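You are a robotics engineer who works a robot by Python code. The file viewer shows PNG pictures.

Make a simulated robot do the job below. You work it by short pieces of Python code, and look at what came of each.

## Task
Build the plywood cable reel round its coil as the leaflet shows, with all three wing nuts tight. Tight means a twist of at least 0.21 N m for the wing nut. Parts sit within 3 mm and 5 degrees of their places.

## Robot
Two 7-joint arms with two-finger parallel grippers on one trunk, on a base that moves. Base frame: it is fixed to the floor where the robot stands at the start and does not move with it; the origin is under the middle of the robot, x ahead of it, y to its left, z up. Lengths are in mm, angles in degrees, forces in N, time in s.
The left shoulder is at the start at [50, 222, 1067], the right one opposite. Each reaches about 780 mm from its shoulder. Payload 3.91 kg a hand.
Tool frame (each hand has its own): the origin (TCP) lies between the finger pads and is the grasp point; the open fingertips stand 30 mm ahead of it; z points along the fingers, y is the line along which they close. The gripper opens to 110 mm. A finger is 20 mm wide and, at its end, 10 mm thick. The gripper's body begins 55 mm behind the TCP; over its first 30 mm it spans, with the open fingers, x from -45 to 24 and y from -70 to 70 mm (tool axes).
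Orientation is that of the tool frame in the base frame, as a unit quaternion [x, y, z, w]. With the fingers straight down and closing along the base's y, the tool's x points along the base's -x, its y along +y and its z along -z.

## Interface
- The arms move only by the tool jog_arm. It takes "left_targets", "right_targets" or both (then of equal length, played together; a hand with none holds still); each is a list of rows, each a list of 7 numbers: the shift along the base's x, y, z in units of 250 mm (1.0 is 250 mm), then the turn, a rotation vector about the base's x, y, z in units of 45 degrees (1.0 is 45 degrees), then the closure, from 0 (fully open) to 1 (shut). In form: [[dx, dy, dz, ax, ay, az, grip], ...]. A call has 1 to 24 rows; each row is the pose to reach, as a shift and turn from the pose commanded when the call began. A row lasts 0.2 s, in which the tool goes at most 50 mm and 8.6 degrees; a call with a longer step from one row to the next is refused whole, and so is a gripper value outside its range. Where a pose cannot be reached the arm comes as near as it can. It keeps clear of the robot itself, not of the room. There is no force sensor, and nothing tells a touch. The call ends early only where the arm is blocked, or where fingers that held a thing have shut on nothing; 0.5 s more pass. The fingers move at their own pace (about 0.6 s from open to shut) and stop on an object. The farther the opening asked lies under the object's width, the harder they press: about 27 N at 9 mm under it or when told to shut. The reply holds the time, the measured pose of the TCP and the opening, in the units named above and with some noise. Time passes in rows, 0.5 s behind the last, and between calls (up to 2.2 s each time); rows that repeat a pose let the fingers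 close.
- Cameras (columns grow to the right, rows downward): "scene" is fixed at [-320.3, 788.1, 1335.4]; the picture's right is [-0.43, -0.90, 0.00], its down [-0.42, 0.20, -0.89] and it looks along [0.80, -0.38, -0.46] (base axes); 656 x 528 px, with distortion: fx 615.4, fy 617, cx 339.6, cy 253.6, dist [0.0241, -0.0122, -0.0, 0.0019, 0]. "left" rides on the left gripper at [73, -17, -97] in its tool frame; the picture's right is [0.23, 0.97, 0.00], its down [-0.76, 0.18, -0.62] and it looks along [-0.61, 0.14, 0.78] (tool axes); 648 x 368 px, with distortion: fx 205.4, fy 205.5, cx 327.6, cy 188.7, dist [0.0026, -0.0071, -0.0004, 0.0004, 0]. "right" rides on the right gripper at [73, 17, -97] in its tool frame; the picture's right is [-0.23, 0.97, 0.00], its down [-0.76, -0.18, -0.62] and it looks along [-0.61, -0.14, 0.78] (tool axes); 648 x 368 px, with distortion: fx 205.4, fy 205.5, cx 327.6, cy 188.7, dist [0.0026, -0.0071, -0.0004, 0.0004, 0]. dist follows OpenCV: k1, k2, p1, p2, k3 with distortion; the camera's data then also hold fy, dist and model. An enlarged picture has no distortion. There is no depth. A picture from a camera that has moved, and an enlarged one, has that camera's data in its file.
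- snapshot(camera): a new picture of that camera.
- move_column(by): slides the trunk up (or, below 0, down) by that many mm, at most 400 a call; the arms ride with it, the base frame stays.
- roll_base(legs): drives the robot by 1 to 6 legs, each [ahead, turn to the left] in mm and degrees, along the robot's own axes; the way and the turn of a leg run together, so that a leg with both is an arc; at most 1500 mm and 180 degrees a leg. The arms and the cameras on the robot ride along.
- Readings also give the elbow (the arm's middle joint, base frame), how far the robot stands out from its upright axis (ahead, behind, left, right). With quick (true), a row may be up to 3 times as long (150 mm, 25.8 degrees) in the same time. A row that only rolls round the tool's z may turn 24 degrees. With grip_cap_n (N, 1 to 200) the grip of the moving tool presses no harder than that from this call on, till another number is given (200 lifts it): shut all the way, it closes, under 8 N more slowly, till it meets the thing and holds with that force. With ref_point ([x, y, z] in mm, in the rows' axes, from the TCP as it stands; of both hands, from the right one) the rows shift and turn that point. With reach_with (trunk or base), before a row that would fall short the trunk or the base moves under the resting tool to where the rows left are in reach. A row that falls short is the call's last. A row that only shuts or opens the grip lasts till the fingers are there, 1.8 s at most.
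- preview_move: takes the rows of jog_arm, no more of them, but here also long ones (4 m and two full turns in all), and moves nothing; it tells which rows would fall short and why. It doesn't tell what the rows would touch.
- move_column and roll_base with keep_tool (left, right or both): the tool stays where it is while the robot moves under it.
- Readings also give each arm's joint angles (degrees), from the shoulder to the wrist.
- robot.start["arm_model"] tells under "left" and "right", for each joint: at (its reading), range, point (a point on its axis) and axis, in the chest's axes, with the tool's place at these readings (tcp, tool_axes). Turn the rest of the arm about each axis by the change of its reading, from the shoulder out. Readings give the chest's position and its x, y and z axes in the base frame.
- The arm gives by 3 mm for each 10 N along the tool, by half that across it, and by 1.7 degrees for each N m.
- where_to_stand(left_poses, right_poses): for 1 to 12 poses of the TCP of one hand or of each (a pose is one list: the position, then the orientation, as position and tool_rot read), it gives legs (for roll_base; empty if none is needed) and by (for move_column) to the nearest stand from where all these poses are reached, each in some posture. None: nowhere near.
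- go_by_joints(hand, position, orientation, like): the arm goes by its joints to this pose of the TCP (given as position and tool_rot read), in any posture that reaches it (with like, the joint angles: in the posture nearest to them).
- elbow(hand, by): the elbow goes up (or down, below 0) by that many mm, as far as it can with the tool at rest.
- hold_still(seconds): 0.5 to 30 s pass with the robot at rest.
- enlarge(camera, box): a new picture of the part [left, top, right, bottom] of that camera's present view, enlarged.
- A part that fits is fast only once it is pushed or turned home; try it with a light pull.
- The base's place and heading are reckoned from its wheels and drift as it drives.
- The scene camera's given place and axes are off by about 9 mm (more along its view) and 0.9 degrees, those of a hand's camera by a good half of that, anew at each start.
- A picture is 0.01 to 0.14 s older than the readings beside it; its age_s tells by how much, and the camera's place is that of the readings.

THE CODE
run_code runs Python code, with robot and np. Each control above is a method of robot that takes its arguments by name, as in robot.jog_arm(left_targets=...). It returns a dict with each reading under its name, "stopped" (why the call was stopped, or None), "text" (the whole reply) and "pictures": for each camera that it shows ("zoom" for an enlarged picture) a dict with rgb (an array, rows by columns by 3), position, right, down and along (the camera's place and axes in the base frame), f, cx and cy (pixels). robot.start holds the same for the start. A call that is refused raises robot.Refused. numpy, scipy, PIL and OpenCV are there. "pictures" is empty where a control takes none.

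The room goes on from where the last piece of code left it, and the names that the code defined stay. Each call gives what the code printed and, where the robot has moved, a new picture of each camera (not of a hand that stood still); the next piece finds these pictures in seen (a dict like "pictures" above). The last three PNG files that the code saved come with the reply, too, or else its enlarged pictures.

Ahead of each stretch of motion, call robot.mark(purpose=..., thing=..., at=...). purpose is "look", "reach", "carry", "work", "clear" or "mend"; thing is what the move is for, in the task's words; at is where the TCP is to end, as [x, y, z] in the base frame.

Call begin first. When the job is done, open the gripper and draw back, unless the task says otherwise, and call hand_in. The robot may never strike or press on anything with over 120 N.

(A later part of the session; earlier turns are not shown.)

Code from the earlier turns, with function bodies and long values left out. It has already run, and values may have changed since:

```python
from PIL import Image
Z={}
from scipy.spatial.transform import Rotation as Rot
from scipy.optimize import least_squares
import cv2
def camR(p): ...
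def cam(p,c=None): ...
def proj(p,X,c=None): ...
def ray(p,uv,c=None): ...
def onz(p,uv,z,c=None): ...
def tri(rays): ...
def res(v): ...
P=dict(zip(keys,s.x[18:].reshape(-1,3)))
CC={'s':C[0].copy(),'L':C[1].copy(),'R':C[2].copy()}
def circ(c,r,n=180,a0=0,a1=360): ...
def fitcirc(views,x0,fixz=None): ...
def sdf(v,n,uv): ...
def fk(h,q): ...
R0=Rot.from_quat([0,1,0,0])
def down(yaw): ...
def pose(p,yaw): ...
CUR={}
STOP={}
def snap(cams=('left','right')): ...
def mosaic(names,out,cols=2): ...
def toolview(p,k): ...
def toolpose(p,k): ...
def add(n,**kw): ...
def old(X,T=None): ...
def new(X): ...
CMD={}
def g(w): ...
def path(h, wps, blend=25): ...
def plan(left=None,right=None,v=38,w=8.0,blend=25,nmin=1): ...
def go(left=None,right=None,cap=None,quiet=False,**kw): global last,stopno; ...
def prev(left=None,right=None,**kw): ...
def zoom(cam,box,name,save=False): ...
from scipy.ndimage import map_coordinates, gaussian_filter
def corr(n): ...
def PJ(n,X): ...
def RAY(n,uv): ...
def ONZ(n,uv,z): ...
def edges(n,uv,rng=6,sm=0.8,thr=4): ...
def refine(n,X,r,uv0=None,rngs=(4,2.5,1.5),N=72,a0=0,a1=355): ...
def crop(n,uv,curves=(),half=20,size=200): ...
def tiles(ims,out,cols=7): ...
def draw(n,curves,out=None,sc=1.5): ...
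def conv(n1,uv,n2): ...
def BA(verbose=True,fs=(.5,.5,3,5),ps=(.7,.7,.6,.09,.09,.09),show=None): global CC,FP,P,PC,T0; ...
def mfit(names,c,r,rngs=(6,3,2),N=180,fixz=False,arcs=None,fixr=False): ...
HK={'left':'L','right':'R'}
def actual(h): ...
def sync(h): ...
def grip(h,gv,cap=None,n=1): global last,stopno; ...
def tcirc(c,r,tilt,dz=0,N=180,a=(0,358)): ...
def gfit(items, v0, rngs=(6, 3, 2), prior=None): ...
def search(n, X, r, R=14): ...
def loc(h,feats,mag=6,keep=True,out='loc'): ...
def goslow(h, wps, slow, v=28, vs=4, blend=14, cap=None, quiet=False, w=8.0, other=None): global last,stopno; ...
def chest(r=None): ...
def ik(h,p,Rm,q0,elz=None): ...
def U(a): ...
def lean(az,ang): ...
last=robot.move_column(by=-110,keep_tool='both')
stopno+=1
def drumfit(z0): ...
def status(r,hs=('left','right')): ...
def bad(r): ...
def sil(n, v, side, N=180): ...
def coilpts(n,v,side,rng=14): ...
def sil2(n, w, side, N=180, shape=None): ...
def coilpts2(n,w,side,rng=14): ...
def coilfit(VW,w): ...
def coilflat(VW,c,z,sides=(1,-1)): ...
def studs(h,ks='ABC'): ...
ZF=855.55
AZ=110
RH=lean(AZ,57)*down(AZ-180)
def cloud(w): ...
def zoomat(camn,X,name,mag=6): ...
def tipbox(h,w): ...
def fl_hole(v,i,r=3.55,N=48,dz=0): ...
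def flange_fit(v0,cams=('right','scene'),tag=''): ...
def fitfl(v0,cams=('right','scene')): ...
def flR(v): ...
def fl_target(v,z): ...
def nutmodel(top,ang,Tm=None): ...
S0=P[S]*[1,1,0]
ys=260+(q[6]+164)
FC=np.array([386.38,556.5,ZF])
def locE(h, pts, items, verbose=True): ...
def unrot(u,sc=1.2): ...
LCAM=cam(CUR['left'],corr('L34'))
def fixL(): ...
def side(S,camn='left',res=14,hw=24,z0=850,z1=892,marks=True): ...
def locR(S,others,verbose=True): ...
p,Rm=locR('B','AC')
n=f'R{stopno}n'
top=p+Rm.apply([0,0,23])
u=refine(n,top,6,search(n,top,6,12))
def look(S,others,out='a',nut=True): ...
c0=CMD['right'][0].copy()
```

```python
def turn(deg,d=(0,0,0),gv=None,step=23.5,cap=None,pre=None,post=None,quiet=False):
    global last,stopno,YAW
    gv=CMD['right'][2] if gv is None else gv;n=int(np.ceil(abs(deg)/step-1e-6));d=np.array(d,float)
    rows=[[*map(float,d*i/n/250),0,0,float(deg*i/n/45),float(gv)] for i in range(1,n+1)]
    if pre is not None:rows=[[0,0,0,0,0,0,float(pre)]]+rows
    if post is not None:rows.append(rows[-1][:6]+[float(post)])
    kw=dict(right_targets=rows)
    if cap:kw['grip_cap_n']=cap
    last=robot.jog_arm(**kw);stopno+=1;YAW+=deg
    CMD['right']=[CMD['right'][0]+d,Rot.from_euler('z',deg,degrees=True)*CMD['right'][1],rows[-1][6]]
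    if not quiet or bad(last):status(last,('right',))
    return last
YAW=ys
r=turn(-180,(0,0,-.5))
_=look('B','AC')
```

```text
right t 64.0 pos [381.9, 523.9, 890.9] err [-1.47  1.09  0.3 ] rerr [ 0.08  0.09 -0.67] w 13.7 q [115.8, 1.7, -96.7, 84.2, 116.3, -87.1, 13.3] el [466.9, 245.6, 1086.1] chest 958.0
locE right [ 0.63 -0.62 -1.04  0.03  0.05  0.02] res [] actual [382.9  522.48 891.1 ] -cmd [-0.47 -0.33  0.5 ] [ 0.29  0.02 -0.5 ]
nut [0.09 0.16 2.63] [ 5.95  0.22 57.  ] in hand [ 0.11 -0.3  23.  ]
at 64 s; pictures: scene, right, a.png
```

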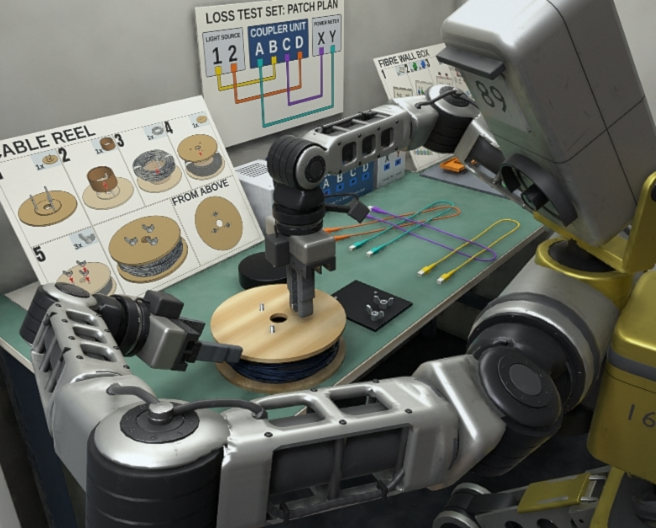

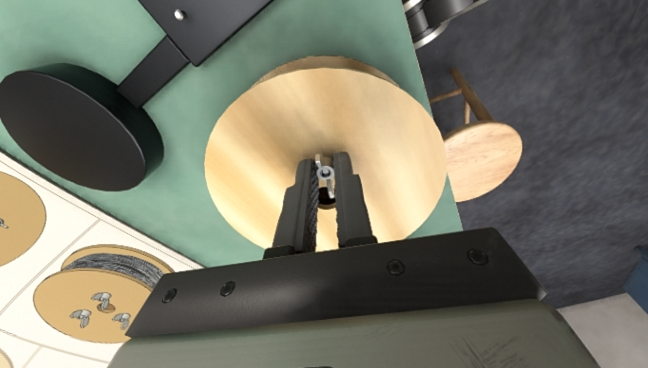

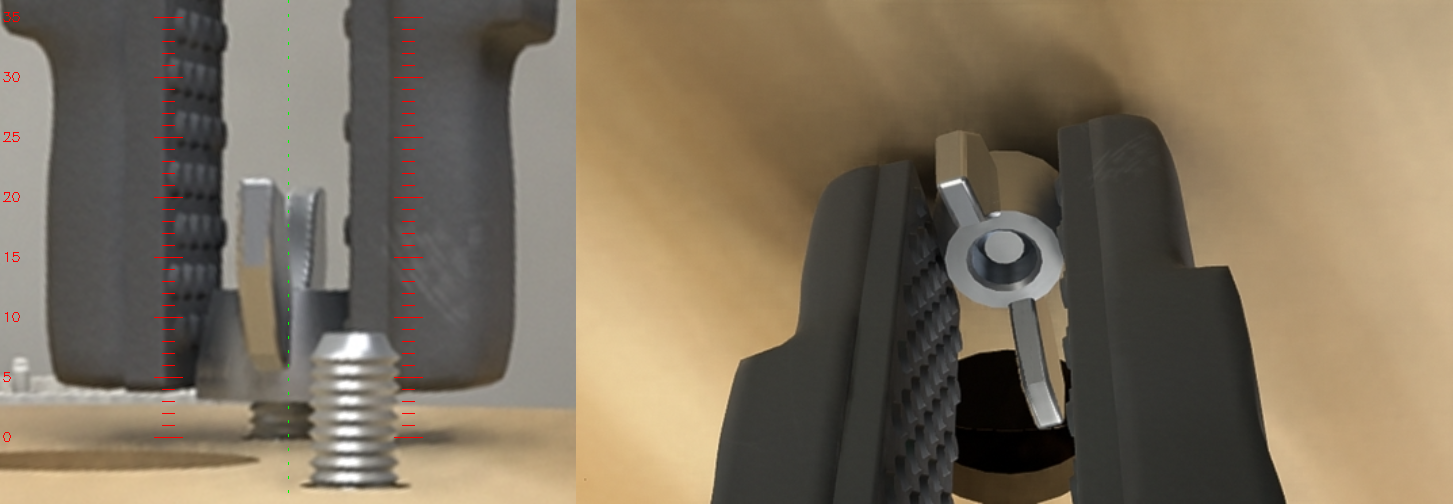

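```python
print([l for l in last['text'].split('\n') if 'allow' in l])
for deg in(-158,-165,-180):
    n=int(np.ceil(abs(deg)/23.5));print(deg,robot.preview_move(right_targets=[[0,0,0,0,0,deg*i/n/45,1] for i in range(1,n+1)])['text'])
r=turn(-155,(0.2,0.1,-.2));TOT=335
_=look('B','AC')
```

```text
["right joints allow a turn about the tool's z of: [180.0, -190.0]"]
-158 every row is in reach
-165 every row is in reach
-180 every row is in reach
right t 65.7 pos [383.5, 521.5, 890.8] err [-0.07 -1.41  0.4 ] rerr [ 0.1  -0.05 -0.22] w 13.7 q [135.2, -4.7, -119.8, 84.2, 141.8, -71.0, 154.6] el [404.0, 242.2, 1160.2] chest 957.0
locE right [-0.86 -0.11 -0.52 -0.02  0.25  0.04] res [-3.7  0.  -0.5 -0.2] actual [383.35 522.59 890.71] -cmd [-0.22 -0.32  0.31] [ 0.03 -0.26 -0.16]
nut [0.03 0.17 2.25] [ 5.96  0.21 58.  ] in hand [ 0.11 -0.3  23.  ]
at 66 s; pictures: scene, right, a.png
```

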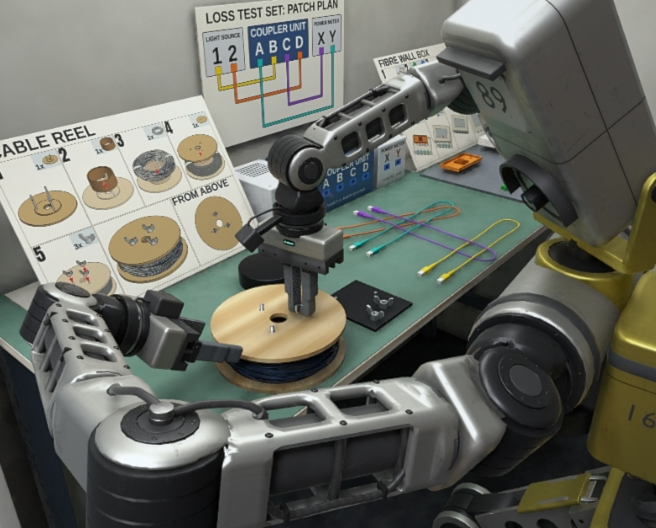

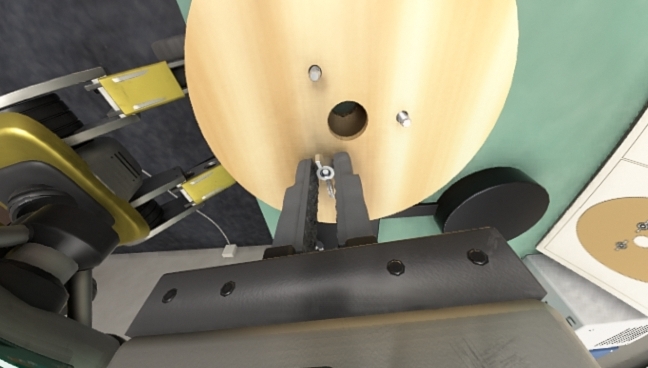

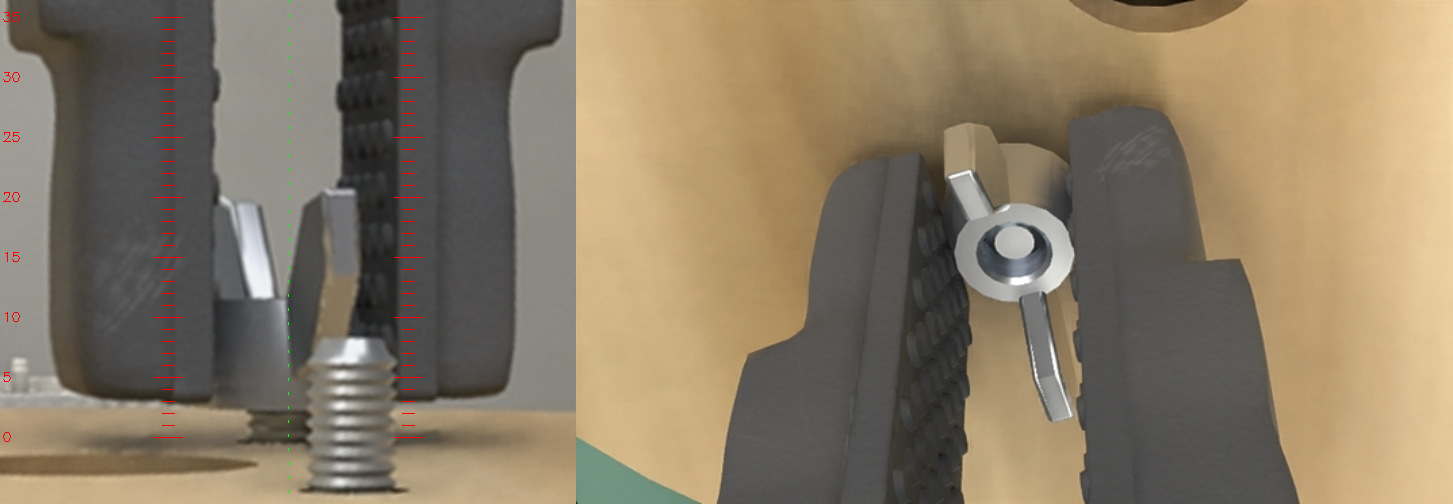

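```python
GW=g(41)
r=turn(-25,(0,0,.6),post=GW,step=13);TOT=360
print(robot.preview_move(right_targets=[[0,0,0,0,0,360*i/16/45,GW] for i in range(1,17)])['text'])
snap(('left','right'));fixL();p,Rm=locR('B','AC')
r=turn(360,(P['B'][0]-p[0],P['B'][1]-p[1],891.2-p[2]))
_=look('B','AC')
```

```text
right t 66.7 pos [383.0, 522.0, 890.5] err [-0.57 -0.91 -0.5 ] rerr [-0.08 -0.09 -0.19] w 40.7 q [141.6, -9.0, -127.7, 84.0, 153.1, -66.8, 172.2] el [373.1, 250.0, 1178.4] chest 956.5
every row is in reach
locE right [-0.86  0.25 -1.55 -0.05  0.2   0.1 ] res [-3.1  0.2 -0.8 -0.2] actual [383.18 522.99 890.52] -cmd [-0.39  0.08 -0.48] [ 0.03 -0.09 -0.12]
right t 70.4 pos [383.7, 521.5, 891.1] err [ 0.19 -0.78 -0.58] rerr [-0.23 -0.26 -0.03] w 40.7 q [103.7, 1.5, -82.3, 84.0, 102.8, -99.5, -163.0] el [484.4, 258.5, 1030.3] chest 956.6
locE right [-0.89  0.59 -0.49  0.03  0.11  0.08] res [-2.   0.3 -0.4 -0.1] actual [383.9  522.58 891.09] -cmd [ 0.39  0.3  -0.6 ] [-0.14 -0.42 -0.05]
nut [0.06 0.42 2.62] [ 5.92  0.24 63.  ] in hand [ 0.37 -0.84 22.99]
at 70 s; pictures: scene, right, a.png
```

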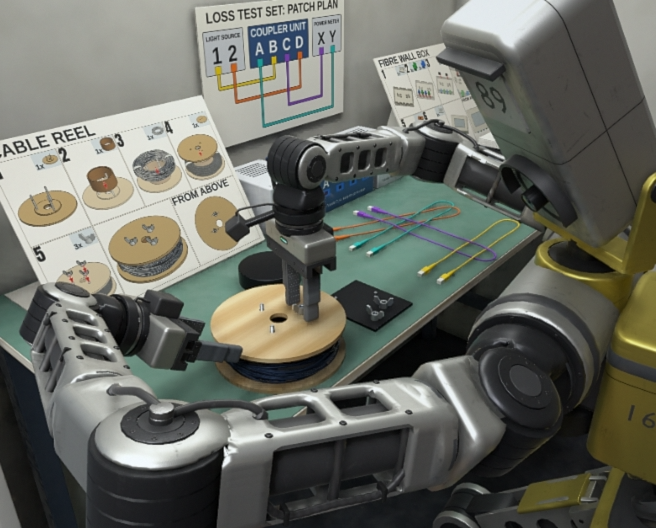

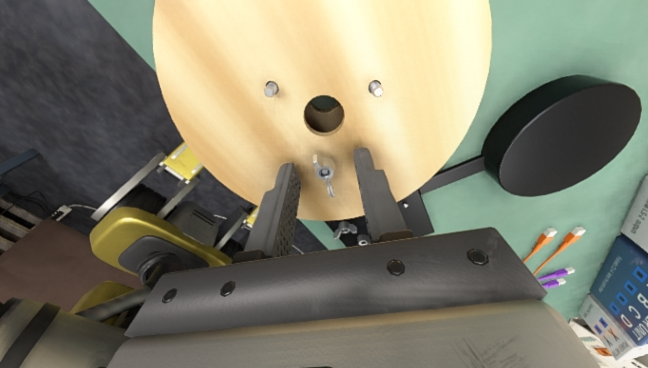

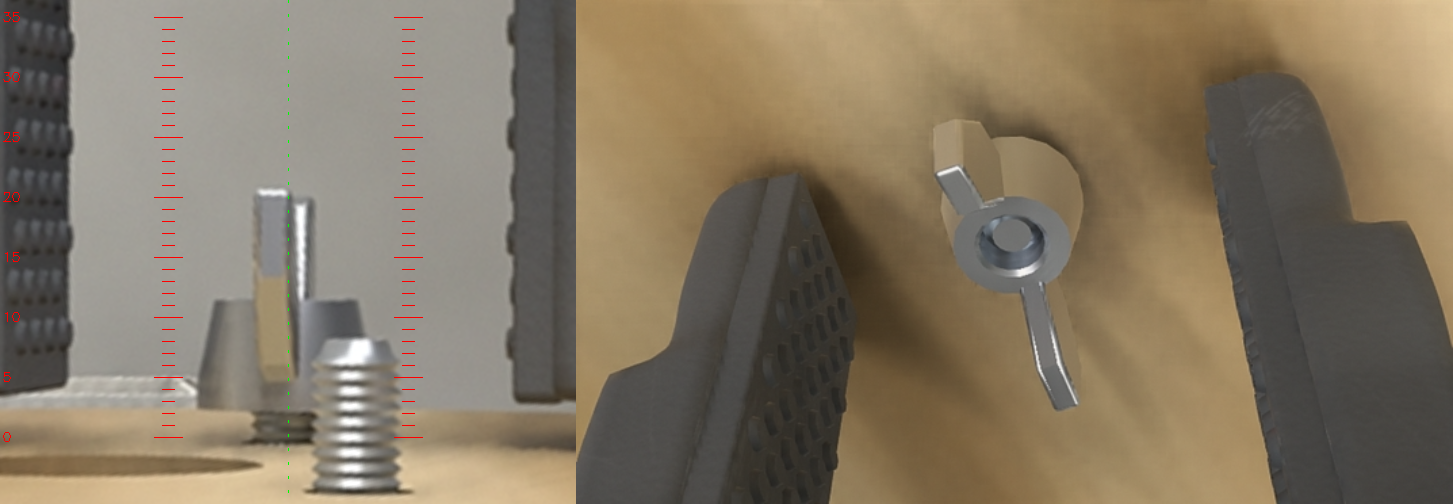

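```python
def turn(deg,d=(0,0,0),gv=None,step=23.5,cap=None,pre=None,pre_d=(0,0,0),post=None,quiet=False):
    global last,stopno,YAW
    gv=(CMD['right'][2] if pre is None else pre) if gv is None else gv;n=int(np.ceil(abs(deg)/step-1e-6));d=np.array(d,float);pd=np.array(pre_d,float)
    rows=[[*map(float,(pd+d*i/n)/250),0,0,float(deg*i/n/45),float(gv)] for i in range(1,n+1)]
    if pre is not None:rows=[[*map(float,pd/250),0,0,0,float(pre)]]*(2 if np.any(pd) else 1)+rows
    if post is not None:rows.append(rows[-1][:6]+[float(post)])
    kw=dict(right_targets=rows)
    if cap:kw['grip_cap_n']=cap
    last=robot.jog_arm(**kw);stopno+=1;YAW+=deg
    CMD['right']=[CMD['right'][0]+d+pd,Rot.from_euler('z',deg,degrees=True)*CMD['right'][1],rows[-1][6]]
    if not quiet or bad(last):status(last,('right',))
    return last
def wingangle(n,top,a0,rng=40):
    # edge score of both wings' top faces
    im=gaussian_filter(Z[n]['rgb'].astype(float),(.9,.9,0));gy,gx=np.gradient(im,axis=(0,1));best=[]
    rz=np.concatenate([np.linspace((6.6,1),(10.6,7.9),10),np.linspace((11.3,8.5),(15.2,8.5),8)])
    A=np.arange(a0-rng,a0+rng,.25)
    for a in A:
        sc=0
        for s in(0,180):
            for t in(-1.25,1.25):
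                X=top+np.outer(rz[:,0],U(a+s))+np.outer(rz[:,1],[0,0,1])+t*U(a+90);uv=PJ(n,X);nr=PJ(n,X+U(a+90)*.1)-uv;nr/=np.linalg.norm(nr,axis=1,keepdims=True)
                gg=sum((map_coordinates(gx[...,c],uv[:,::-1].T,order=1)*nr[:,0]+map_coordinates(gy[...,c],uv[:,::-1].T,order=1)*nr[:,1])**2 for c in range(3))**.5
                sc+=np.log(1+np.minimum(gg,30)).mean()
        best.append(sc)
    return A[np.argmax(gaussian_filter(np.array(best),2))]
def nutstate(S,gap0,a0,show=None):
    # nut top against the stud tip, in the right camera
    n=f'R{stopno}n';top=np.array([P[S][0],P[S][1],ZF+9+gap0]);zoomat('right',top,n,5)
    u=refine(n,top,6,search(n,top,6,22));tip=u[1]*[1,1,0]+[0,0,P[S][2]];w=refine(n,tip,2,search(n,tip,2,5),rngs=(2,1.5))
    gap=least_squares(lambda z:PJ(n,[w[1][0],w[1][1],z[0]])-u[0],[top[2]]).x[0]-ZF-9
    a=wingangle(n,u[1],a0);p,Rm=actual('right');yaw=(Rm*R0.inv()).as_rotvec(degrees=True)[2]
    print(f'gap {gap:.2f} (tip r {w[2]:.2f} {w[3]:.2f}) stud off',(w[1]-P[S])[:2],f'wing {a%180:.1f} lag {(a-yaw+90)%180-90:.1f} in hand',Rm.inv().apply(u[1]-p))
    im=draw(n,nutmodel(u[1],a)+[circ(w[1],2,10)],show,1)
    return dict(gap=gap,a=a,top=u[1],im=im,lag=(a-yaw+90)%180-90)
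st=nutstate('B',2.9,YAW)
r=turn(-360,(0,0,-1),pre=1,pre_d=(-.6,0,0));TOT=720
snap(('left','right'));fixL();p,Rm=locR('B','AC');st=nutstate('B',1.9,YAW,'b');Image.fromarray(side('B')).save('a.png')
```

```text
gap 2.87 (tip r 2.00 0.05) stud off [ 0.02 -0.04] wing 105.7 lag 8.1 in hand [-0.05 -0.94 23.63]
right t 74.7 pos [382.8, 521.9, 890.8] err [-0.11 -0.38  0.12] rerr [ 0.16  0.01 -0.19] w 13.7 q [141.8, -8.9, -127.9, 84.5, 153.2, -66.3, 172.3] el [371.7, 252.0, 1178.9] chest 956.6
locE right [-0.56  0.9  -1.67  0.    0.38 -0.26] res [-2.7 -0.1 -0.3  0.3] actual [383.31 522.71 890.04] -cmd [ 0.39  0.44 -0.64] [ 0.16 -0.07  0.18]
gap 1.85 (tip r 1.99 0.01) stud off [ 0.02 -0.07] wing 107.5 lag 9.6 in hand [-0.43 -0.27 23.59]
at 75 s; pictures: scene, right, b.png, a.png
```

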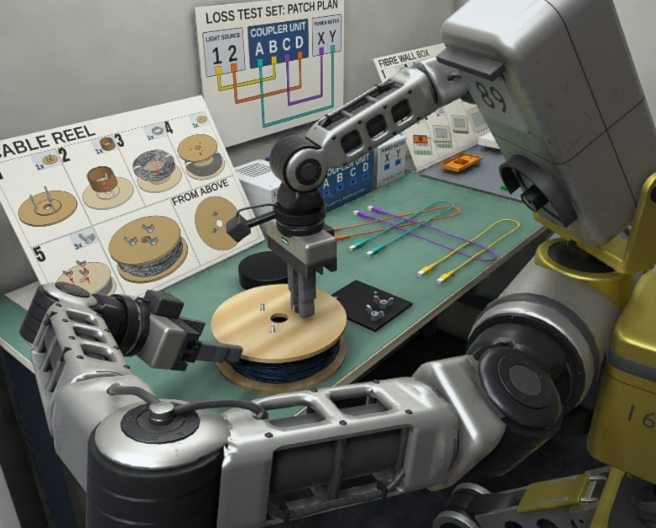

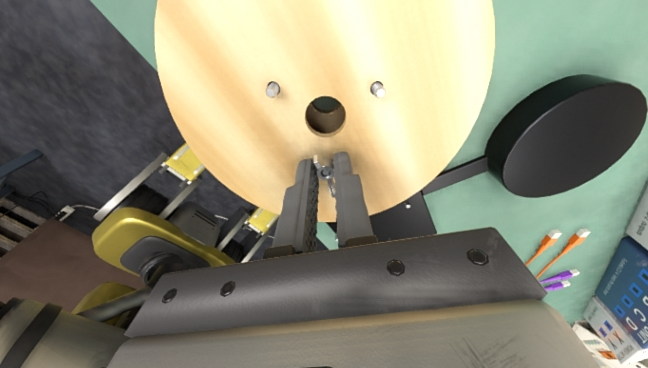

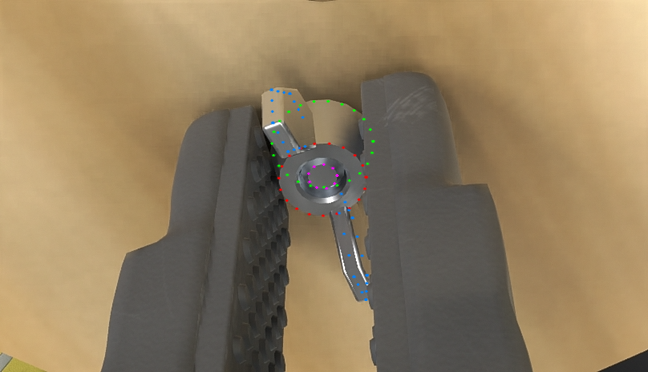

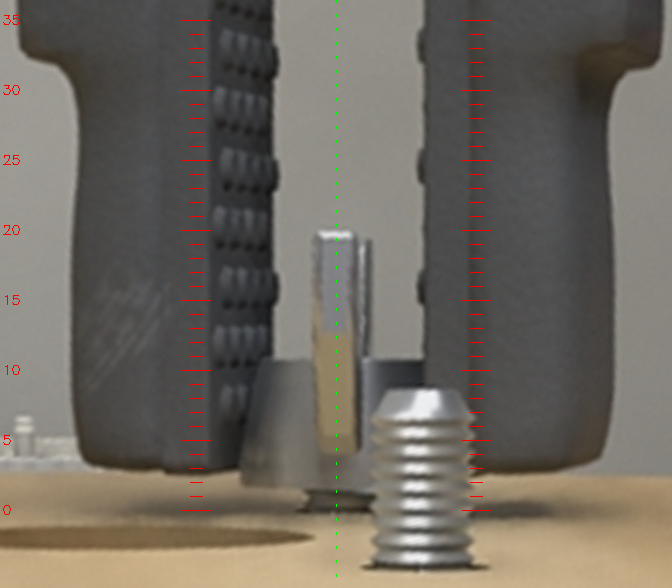

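```python
r=turn(360,pre=GW)
r=turn(-360,(0,0,-1),pre=1);TOT=1080
snap(('left','right'));fixL();p,Rm=locR('B','AC');st=nutstate('B',.85,YAW,'b');Image.fromarray(side('B')).save('a.png')
```

```text
right t 78.9 pos [383.5, 521.6, 890.8] err [ 0.59 -0.68  0.12] rerr [-0.15 -0.17 -0.03] w 40.9 q [103.8, 1.6, -82.4, 84.2, 103.0, -99.1, -162.9] el [483.6, 256.4, 1032.1] chest 957.1
right t 83.0 pos [382.4, 522.0, 890.6] err [-0.51 -0.28  0.92] rerr [-0.09  0.08 -0.51] w 13.6 q [141.6, -8.9, -127.8, 84.3, 153.2, -66.6, 172.4] el [374.4, 253.1, 1178.1] chest 957.0
locE right [-1.15  1.04 -0.83  0.07  0.31 -0.16] res [-3.4  0.1 -1.2  0.4] actual [383.32 523.   889.82] -cmd [0.41 0.72 0.14] [ 0.05 -0.09 -0.1 ]
gap 0.85 (tip r 2.01 0.25) stud off [ 0.1  -0.07] wing 108.5 lag 10.8 in hand [-0.69 -0.28 24.42]
at 83 s; pictures: scene, b.png, a.png
```

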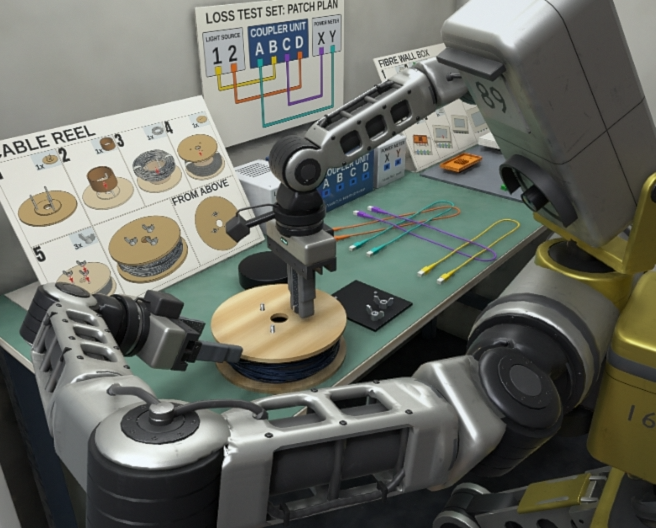

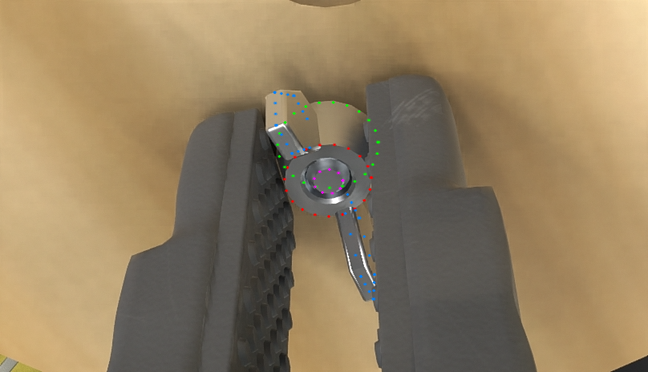

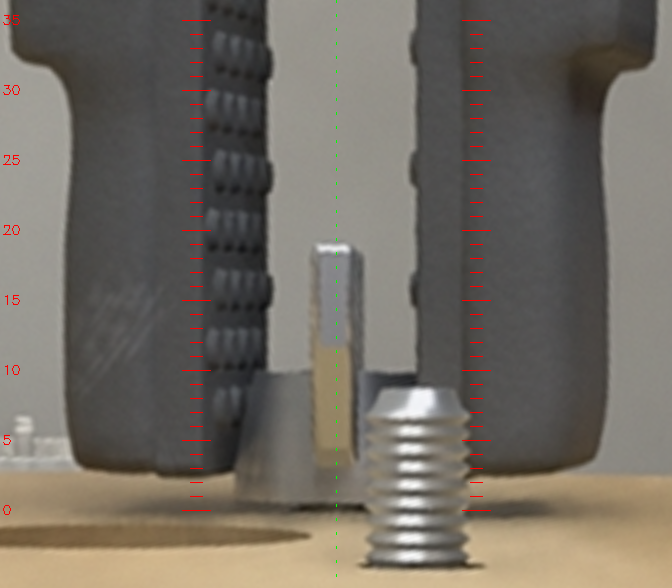

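```python
def turn(deg,d=(0,0,0),gv=None,step=23.5,cap=None,pre=None,pre_d=(0,0,0),post=None,quiet=False,left_d=None,left_from=0):
    global last,stopno,YAW
    gv=(CMD['right'][2] if pre is None else pre) if gv is None else gv;n=int(np.ceil(abs(deg)/step-1e-6));d=np.array(d,float);pd=np.array(pre_d,float)
    rows=[[*map(float,(pd+d*i/n)/250),0,0,float(deg*i/n/45),float(gv)] for i in range(1,n+1)];fr=[i/n for i in range(1,n+1)]
    if pre is not None:
        m=2 if np.any(pd) else 1;rows=[[*map(float,pd/250),0,0,0,float(pre)]]*m+rows;fr=[0]*m+fr
    if post is not None:rows.append(rows[-1][:6]+[float(post)]);fr.append(1)
    kw=dict(right_targets=rows)
    if left_d is not None:
        kw['left_targets']=[[*map(float,np.array(left_d)*max(0,(f-left_from)/(1-left_from))/250),0,0,0,float(CMD['left'][2])] for f in fr]
    if cap:kw['grip_cap_n']=cap
    last=robot.jog_arm(**kw);stopno+=1;YAW+=deg
    if left_d is not None:CMD['left'][0]=CMD['left'][0]+left_d
    CMD['right']=[CMD['right'][0]+d+pd,Rot.from_euler('z',deg,degrees=True)*CMD['right'][1],rows[-1][6]]
    if not quiet or bad(last):status(last,('right',) if left_d is None else('left','right'))
    return last
print(last['left_position'],CMD['left'][0])
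r=turn(360,(0,0,-.6),pre=GW,left_d=-33*U(AZ)+[0,0,1.5])
r=turn(-235,(0,0,-.65),pre=1);TOT=1080+235
snap(('left','right','scene'));p,Rm=locR('B','AC');st=nutstate('B',.2,YAW+10,'b')
zoomat('left',[386,556,850],'Lw',2.2);Image.fromarray(draw('Lw',[circ(FC,94.72,60)])[::-1,::-1]).save('a.png')
zoomat('scene',[370,600,855],'sw',4);draw('sw',[],'c',1);
```

```text
[345.0, 674.9, 883.4] [343.69 673.31 885.25]
left t 87.1 pos [355.0, 642.5, 885.6] err [ 0.03  0.2  -1.15] rerr [ 0.11  0.22 -0.  ] w 71.4 q [-62.2, 118.8, 59.2, 96.6, 159.5, -68.7, -84.5] el [15.9, 778.0, 1023.7] chest 958.3
right t 87.1 pos [383.7, 522.2, 887.5] err [ 0.79 -0.08 -1.58] rerr [-0.25  0.06  0.14] w 40.8 q [103.3, 1.6, -82.5, 84.2, 102.8, -99.1, -163.2] el [484.4, 256.6, 1029.7] chest 958.3
right t 90.0 pos [382.5, 522.1, 886.9] err [-0.41 -0.18 -1.53] rerr [ 0.    0.   -0.28] w 13.7 q [124.0, 0.1, -106.7, 84.5, 126.1, -79.5, 63.6] el [447.1, 246.4, 1119.3] chest 956.9
locE right [-0.79 -0.69 -0.81  0.04  0.04 -0.  ] res [-0.7 -9.4] actual [382.75 522.49 887.55] -cmd [-0.16  0.22 -0.88] [ 0.08 -0.   -0.33]
gap 0.20 (tip r 2.00 0.04) stud off [0.3  0.38] wing 53.7 lag 11.3 in hand [-0.63 -0.3  22.81]
at 90 s; pictures: scene, right, left, b.png, a.png, c.png
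```

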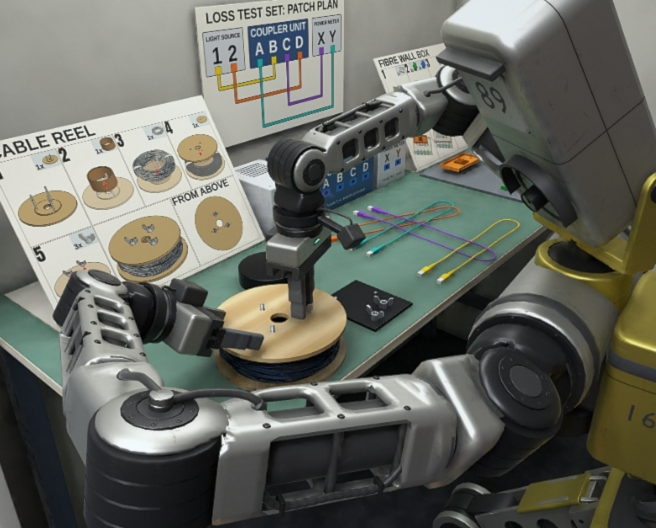

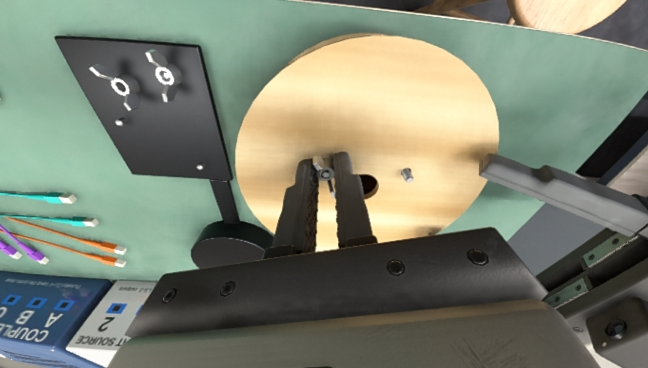

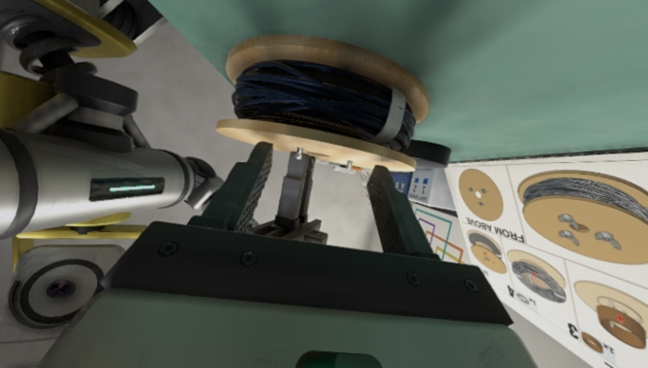

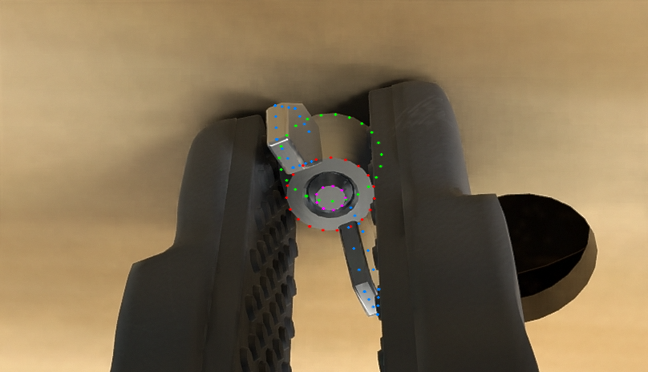

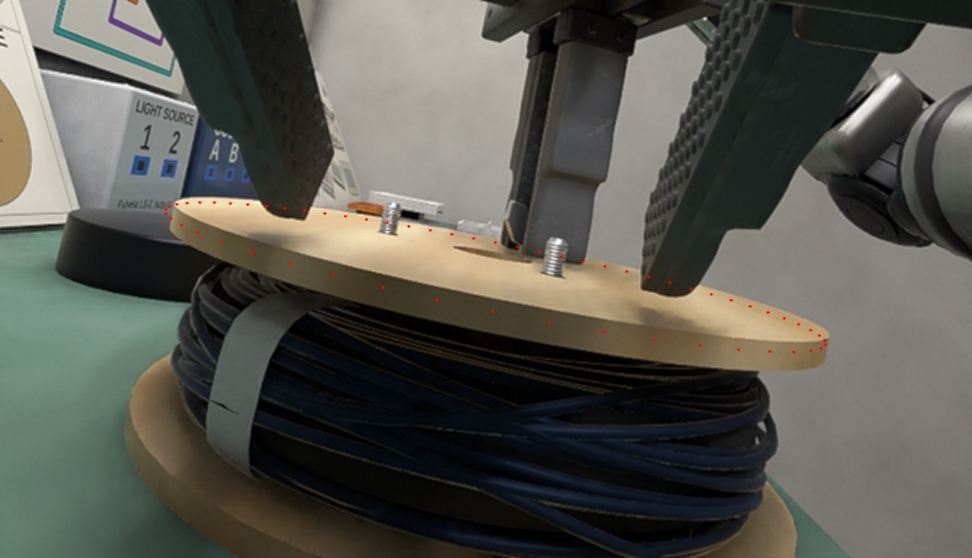

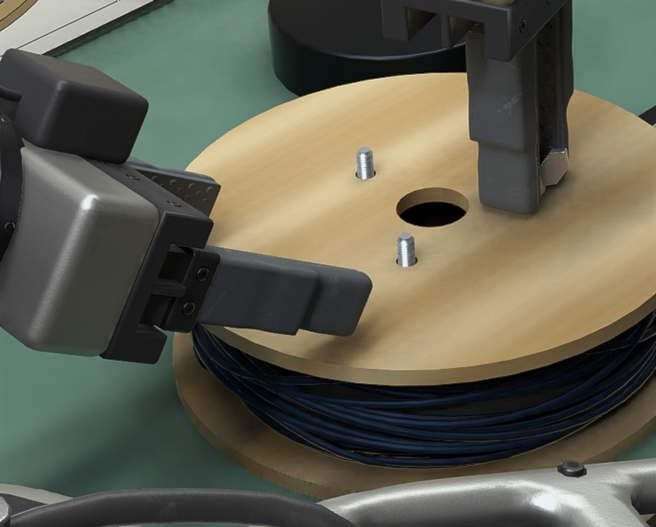

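```python
def reel(ks='ABC',update=True):
    global FC
    snap(('scene',));o={}
    zoomat('scene',FC+[0,0,5],'s_t',7)
    for k in ks:
        u=refine('s_t',P[k],2,search('s_t',P[k],2,4),rngs=(2,1.5));ok=abs(u[2]-2)<.1 and u[3]<.2
        print(' scene',k,(u[1]-P[k])[:2],round(u[2],2),round(u[3],2),ok)
        if ok:o[k]=u[1]
    zoomat('scene',FC,'s_r',4.2);f=mfit(['s_r'],FC,94.72,fixz=True,fixr=True,rngs=(5,3,2));h=mfit(['s_t'],f[0],12.75,fixz=True,fixr=True,rngs=(3,2));print(' flange',f[0]-FC,f[2],'hole',h[0]-FC,h[2])
    if update:FC=f[0]
    return o
reel('AC')
robot.mark(purpose='work',thing='wing nut',at=list(map(float,S0+[0,0,888])))
c0=CMD['left'][0].copy()
r=goslow('left',None,(c0+[0,0,-7.9],RH,CMD['left'][2]),vs=2.7)
snap(('left','right','scene'));reel('AC');p,Rm=locR('B','AC');st=nutstate('B',.2,YAW+10)
zoomat('left',[386,556,850],'Lw',2.2);Image.fromarray(draw('Lw',[])[::-1,::-1]).save('a.png')
```

```text
scene A [ 0.51 -0.23] 1.96 0.03 True
 scene C [ 0.62 -0.06] 1.98 0.01 True
 flange [ 0.21 -0.45  0.  ] 0.22 hole [ 0.07 -0.4   0.  ] 0.24
left t 90.9 pos [355.7, 641.1, 880.7] err [ 0.73 -1.2   1.85] rerr [-0.15  0.03 -0.1 ] w 71.4 q [-62.9, 118.9, 59.1, 96.5, 159.6, -68.2, -85.3] el [14.6, 778.6, 1021.2] chest 957.1
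 scene A [ 0.5  -0.23] 1.97 0.03 True
 scene C [ 0.62 -0.07] 1.97 0.02 True
 flange [ 0.12 -0.12  0.  ] 0.47 hole [0.05 0.01 0.  ] 0.26
locE right [-1.22 -0.86 -0.87 -0.    0.04  0.02] res [ 8.1 -8.3] actual [382.94 522.02 887.48] -cmd [ 0.03 -0.26 -0.96] [ 0.12 -0.05 -0.25]
gap 0.20 (tip r 2.00 0.02) stud off [ 0.46 -0.11] wing 53.7 lag 11.2 in hand [-0.58 -0.28 22.73]
at 91 s; pictures: scene, left, a.png
```

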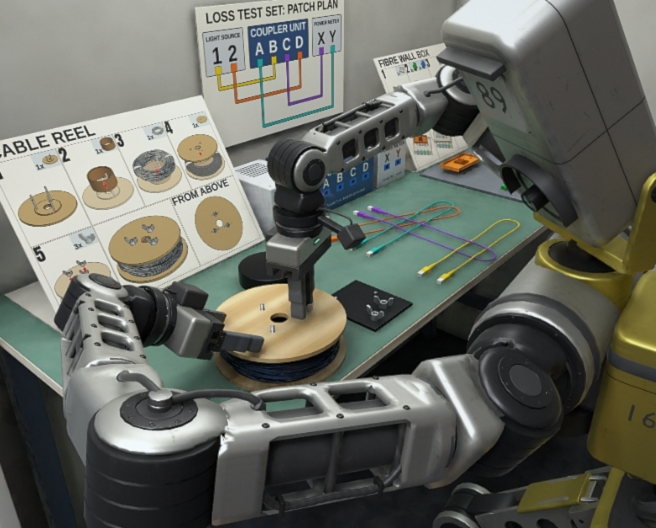

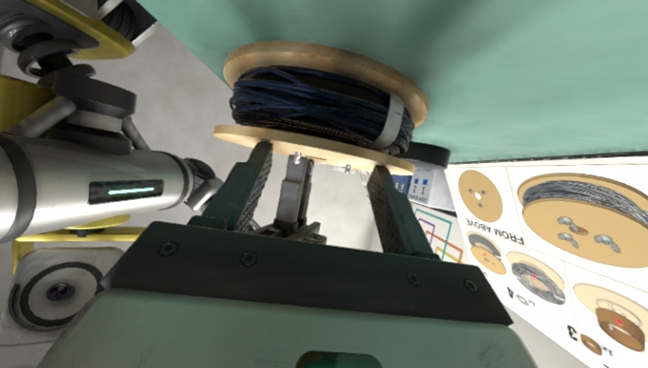

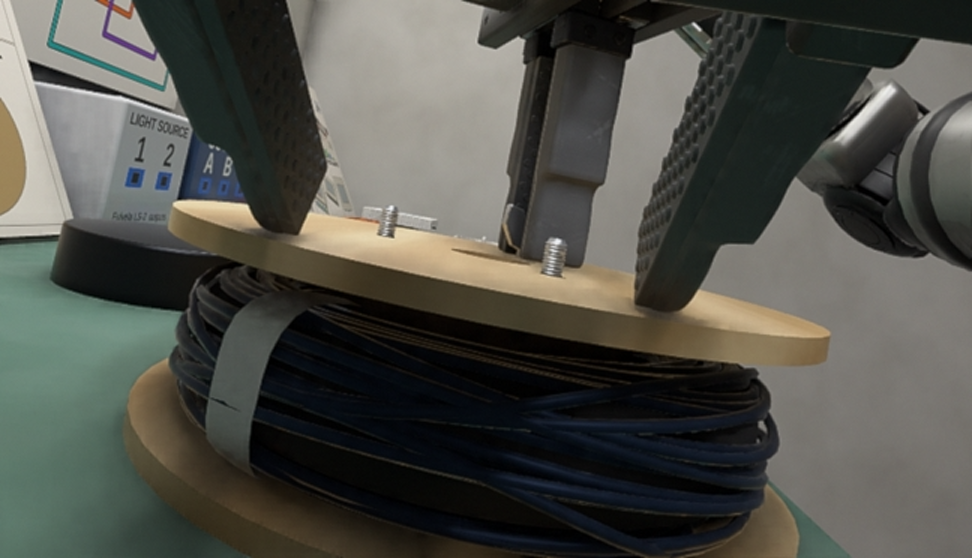

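```python
for k in 'ABC':P[k]=P[k]+[.5,-.36,0]
FC=np.array([386.55,556.0,ZF])
def yawerr():
    return (Rot.from_quat(last['right_tool_rot'])*CMD['right'][1].inv()).as_rotvec(degrees=True)[2]
def fkyaw():
    cp,cR=chest();t,R,_=fk('right',np.array(last['right_joint angles']));return (Rot.from_matrix(cR@R)*CMD['right'][1].inv()).as_rotvec(degrees=True)[2]
def check(S,others,gap=0):
    global st
    snap(('right',));p,Rm=locR(S,others,verbose=False)
    print(f'TOT {TOT} w {last["right_width"]} yawerr read {yawerr():.2f} fk {fkyaw():.2f} cam {(Rm*CMD["right"][1].inv()).as_rotvec(degrees=True)[2]:.2f} j7 {last["right_joint angles"][6]} z {p[2]:.2f}',end=' | ')
    st=nutstate(S,gap,YAW+15);return st
ims=[check('B','AC',.2)['im']];lag0=st['lag']
for d in (45,20,15):
    r=turn(-d,(0,0,.1),quiet=True);TOT+=d;ims.append(check('B','AC')['im'])
    if st['lag']>lag0+2.5 or bad(r) or yawerr()>.3:break
tiles(ims,'a',2)
```

```text
TOT 1315 w 13.7 yawerr read -0.17 fk -0.30 cam -0.04 j7 63.5 z 887.25 | gap 0.19 (tip r 2.01 0.07) stud off [-0.12  0.05] wing 53.7 lag 11.0 in hand [-0.43 -0.24 22.5 ]
TOT 1360 w 13.7 yawerr read -0.02 fk 0.07 cam 0.48 j7 104.0 z 887.09 | gap 0.08 (tip r 2.00 0.02) stud off [-0.22  0.09] wing 9.5 lag 11.3 in hand [-0.47 -0.22 22.54]
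TOT 1380 w 13.7 yawerr read -0.21 fk -0.26 cam 0.04 j7 122.6 z 887.23 | gap 0.03 (tip r 2.02 0.03) stud off [0.07 0.11] wing 169.7 lag 12.0 in hand [-0.57 -0.26 22.68]
TOT 1395 w 13.7 yawerr read -0.29 fk -0.29 cam 0.03 j7 137.3 z 887.24 | gap -0.01 (tip r 2.03 0.04) stud off [0.02 0.08] wing 154.7 lag 12.0 in hand [-0.57 -0.23 22.69]
at 93 s; pictures: scene, right, a.png
```

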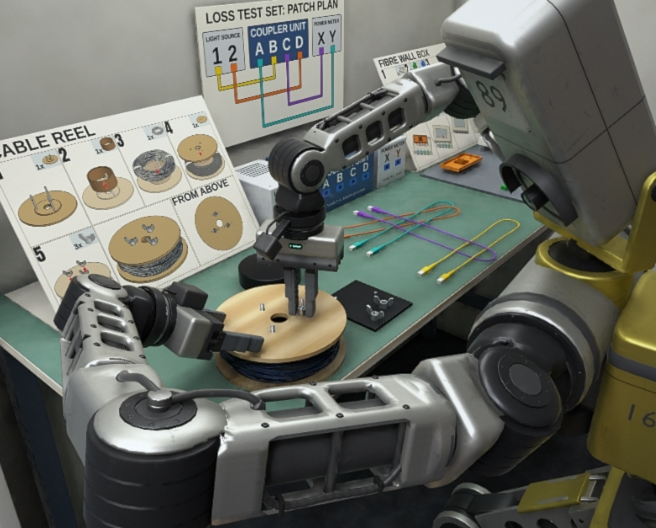

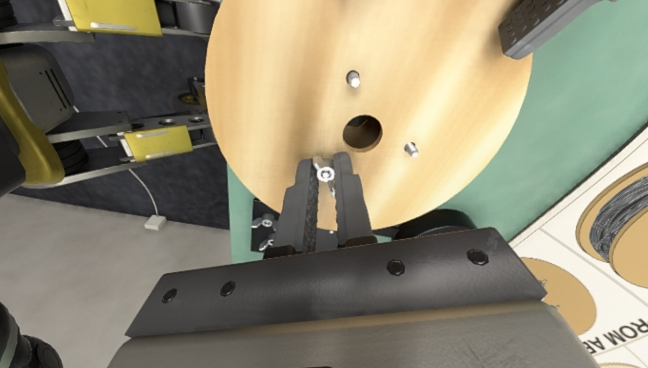

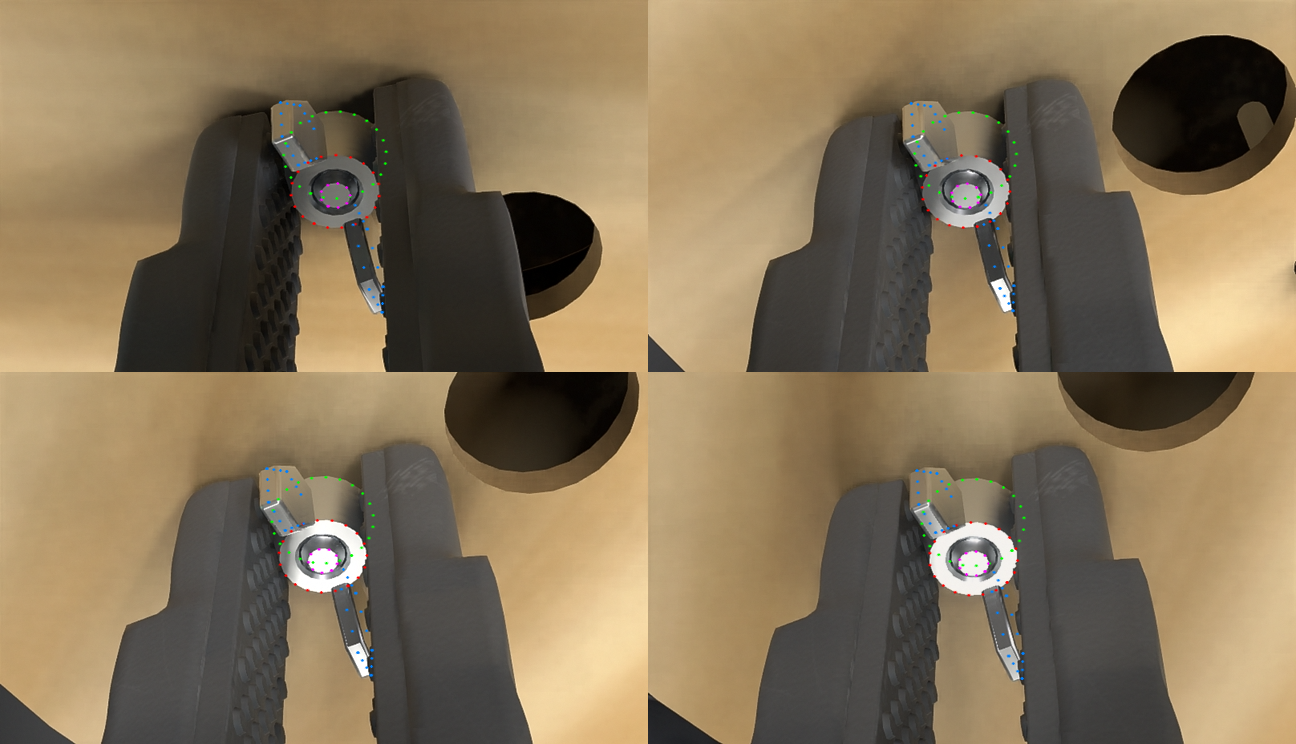

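```python
ims=[]
for d in (23,20):
    r=turn(-d,quiet=True);TOT+=d;ims.append(check('B','AC')['im'])
    if st['lag']>lag0+3.5 or bad(r) or yawerr()>.3:break
tiles(ims,'a',2)
```

```text
TOT 1418 w 13.7 yawerr read -0.24 fk -0.10 cam 0.06 j7 157.7 z 887.30 | gap -0.11 (tip r 2.01 0.03) stud off [0.1  0.04] wing 131.5 lag 11.7 in hand [-0.59 -0.28 22.75]
TOT 1438 w 13.7 yawerr read 0.09 fk 0.07 cam 0.28 j7 172.4 z 887.40 | gap -0.31 (tip r 2.13 0.27) stud off [-0.05 -0.19] wing 112.0 lag 12.0 in hand [-0.71 -0.26 22.85]
at 94 s; pictures: scene, right, a.png
```

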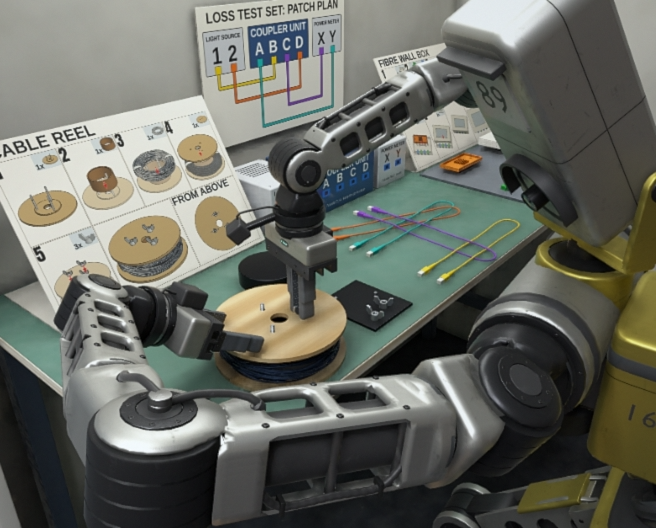

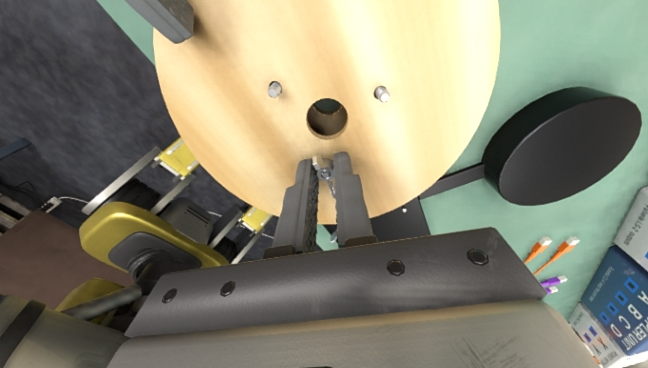

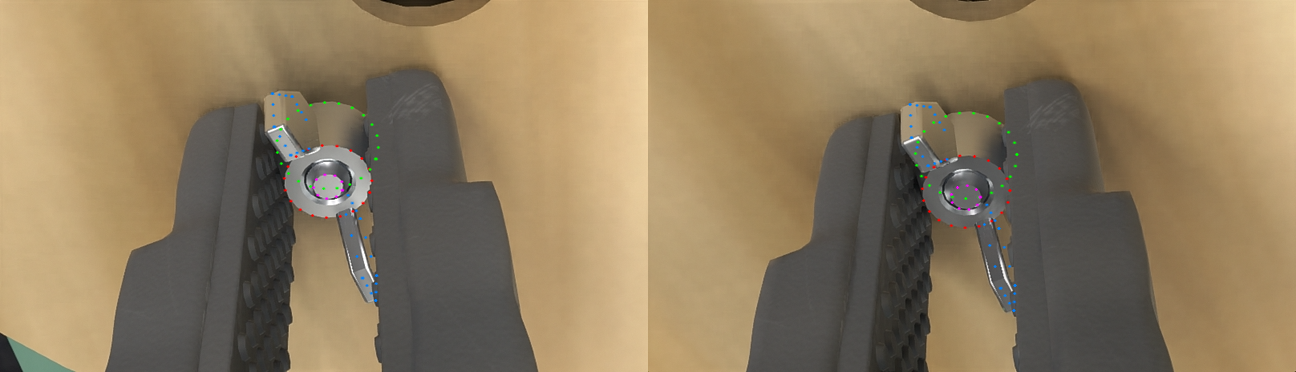

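```python
r=turn(190,(.3,-.4,.5),pre=GW)
check('B','AC');lag0=st['lag'];p,Rm=actual('right')
dd=(st['top']-(p+Rm.apply([0,-.25,23])))*[1,1,0];print(dd)
r=turn(-20,pre=1,pre_d=dd if np.linalg.norm(dd)>.4 else (0,0,0),quiet=True);TOT+=20;ims=[check('B','AC')['im']]
tiles(ims,'a',1)
```

```text
right t 96.7 pos [382.8, 521.5, 889.6] err [-0.41 -0.38  0.37] rerr [0.23 0.12 0.22] w 40.7 q [115.4, 2.2, -96.4, 84.9, 115.8, -87.2, 0.9] el [468.3, 243.5, 1081.5] chest 957.4
TOT 1438 w 40.7 yawerr read 0.22 fk 0.21 cam 0.12 j7 0.9 z 889.48 | gap -0.11 (tip r 2.01 0.02) stud off [-0.08  0.41] wing 111.2 lag 1.4 in hand [-1.99 -0.41 24.95]
[-0.53  1.94 -0.  ]
TOT 1458 w 12.8 yawerr read -0.05 fk -0.20 cam -0.12 j7 20.1 z 890.21 | gap -0.14 (tip r 2.01 0.03) stud off [-0.02  0.44] wing 103.2 lag 13.6 in hand [ 0.54 -0.29 25.65]
at 98 s; pictures: scene, right, a.png
```

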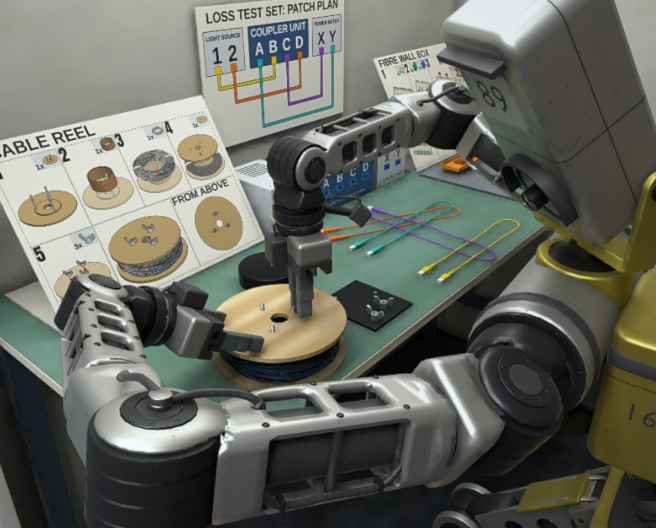

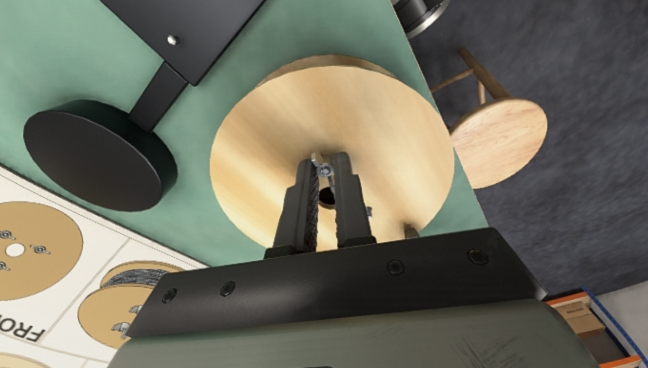

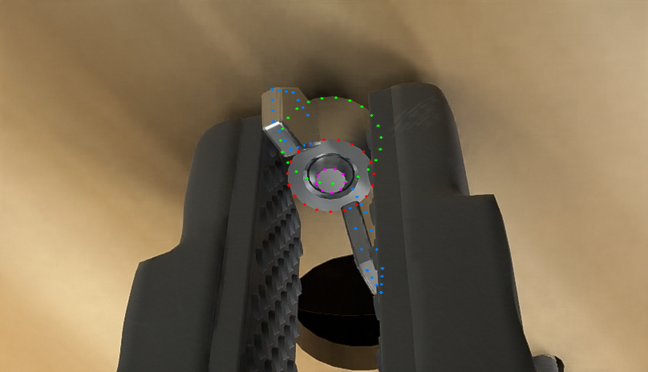

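```python
print(last['time'])
r=turn(-15,quiet=True);TOT+=15;ims=[check('B','AC')['im']]
tiles(ims,'a',1)
```

```text
97.8
TOT 1473 w 12.7 yawerr read -0.00 fk 0.17 cam 0.07 j7 34.2 z 890.40 | gap -0.18 (tip r 2.01 0.03) stud off [-0.08  0.5 ] wing 91.2 lag 16.4 in hand [ 0.59 -0.3  25.86]
at 98 s; pictures: scene, right, a.png
```

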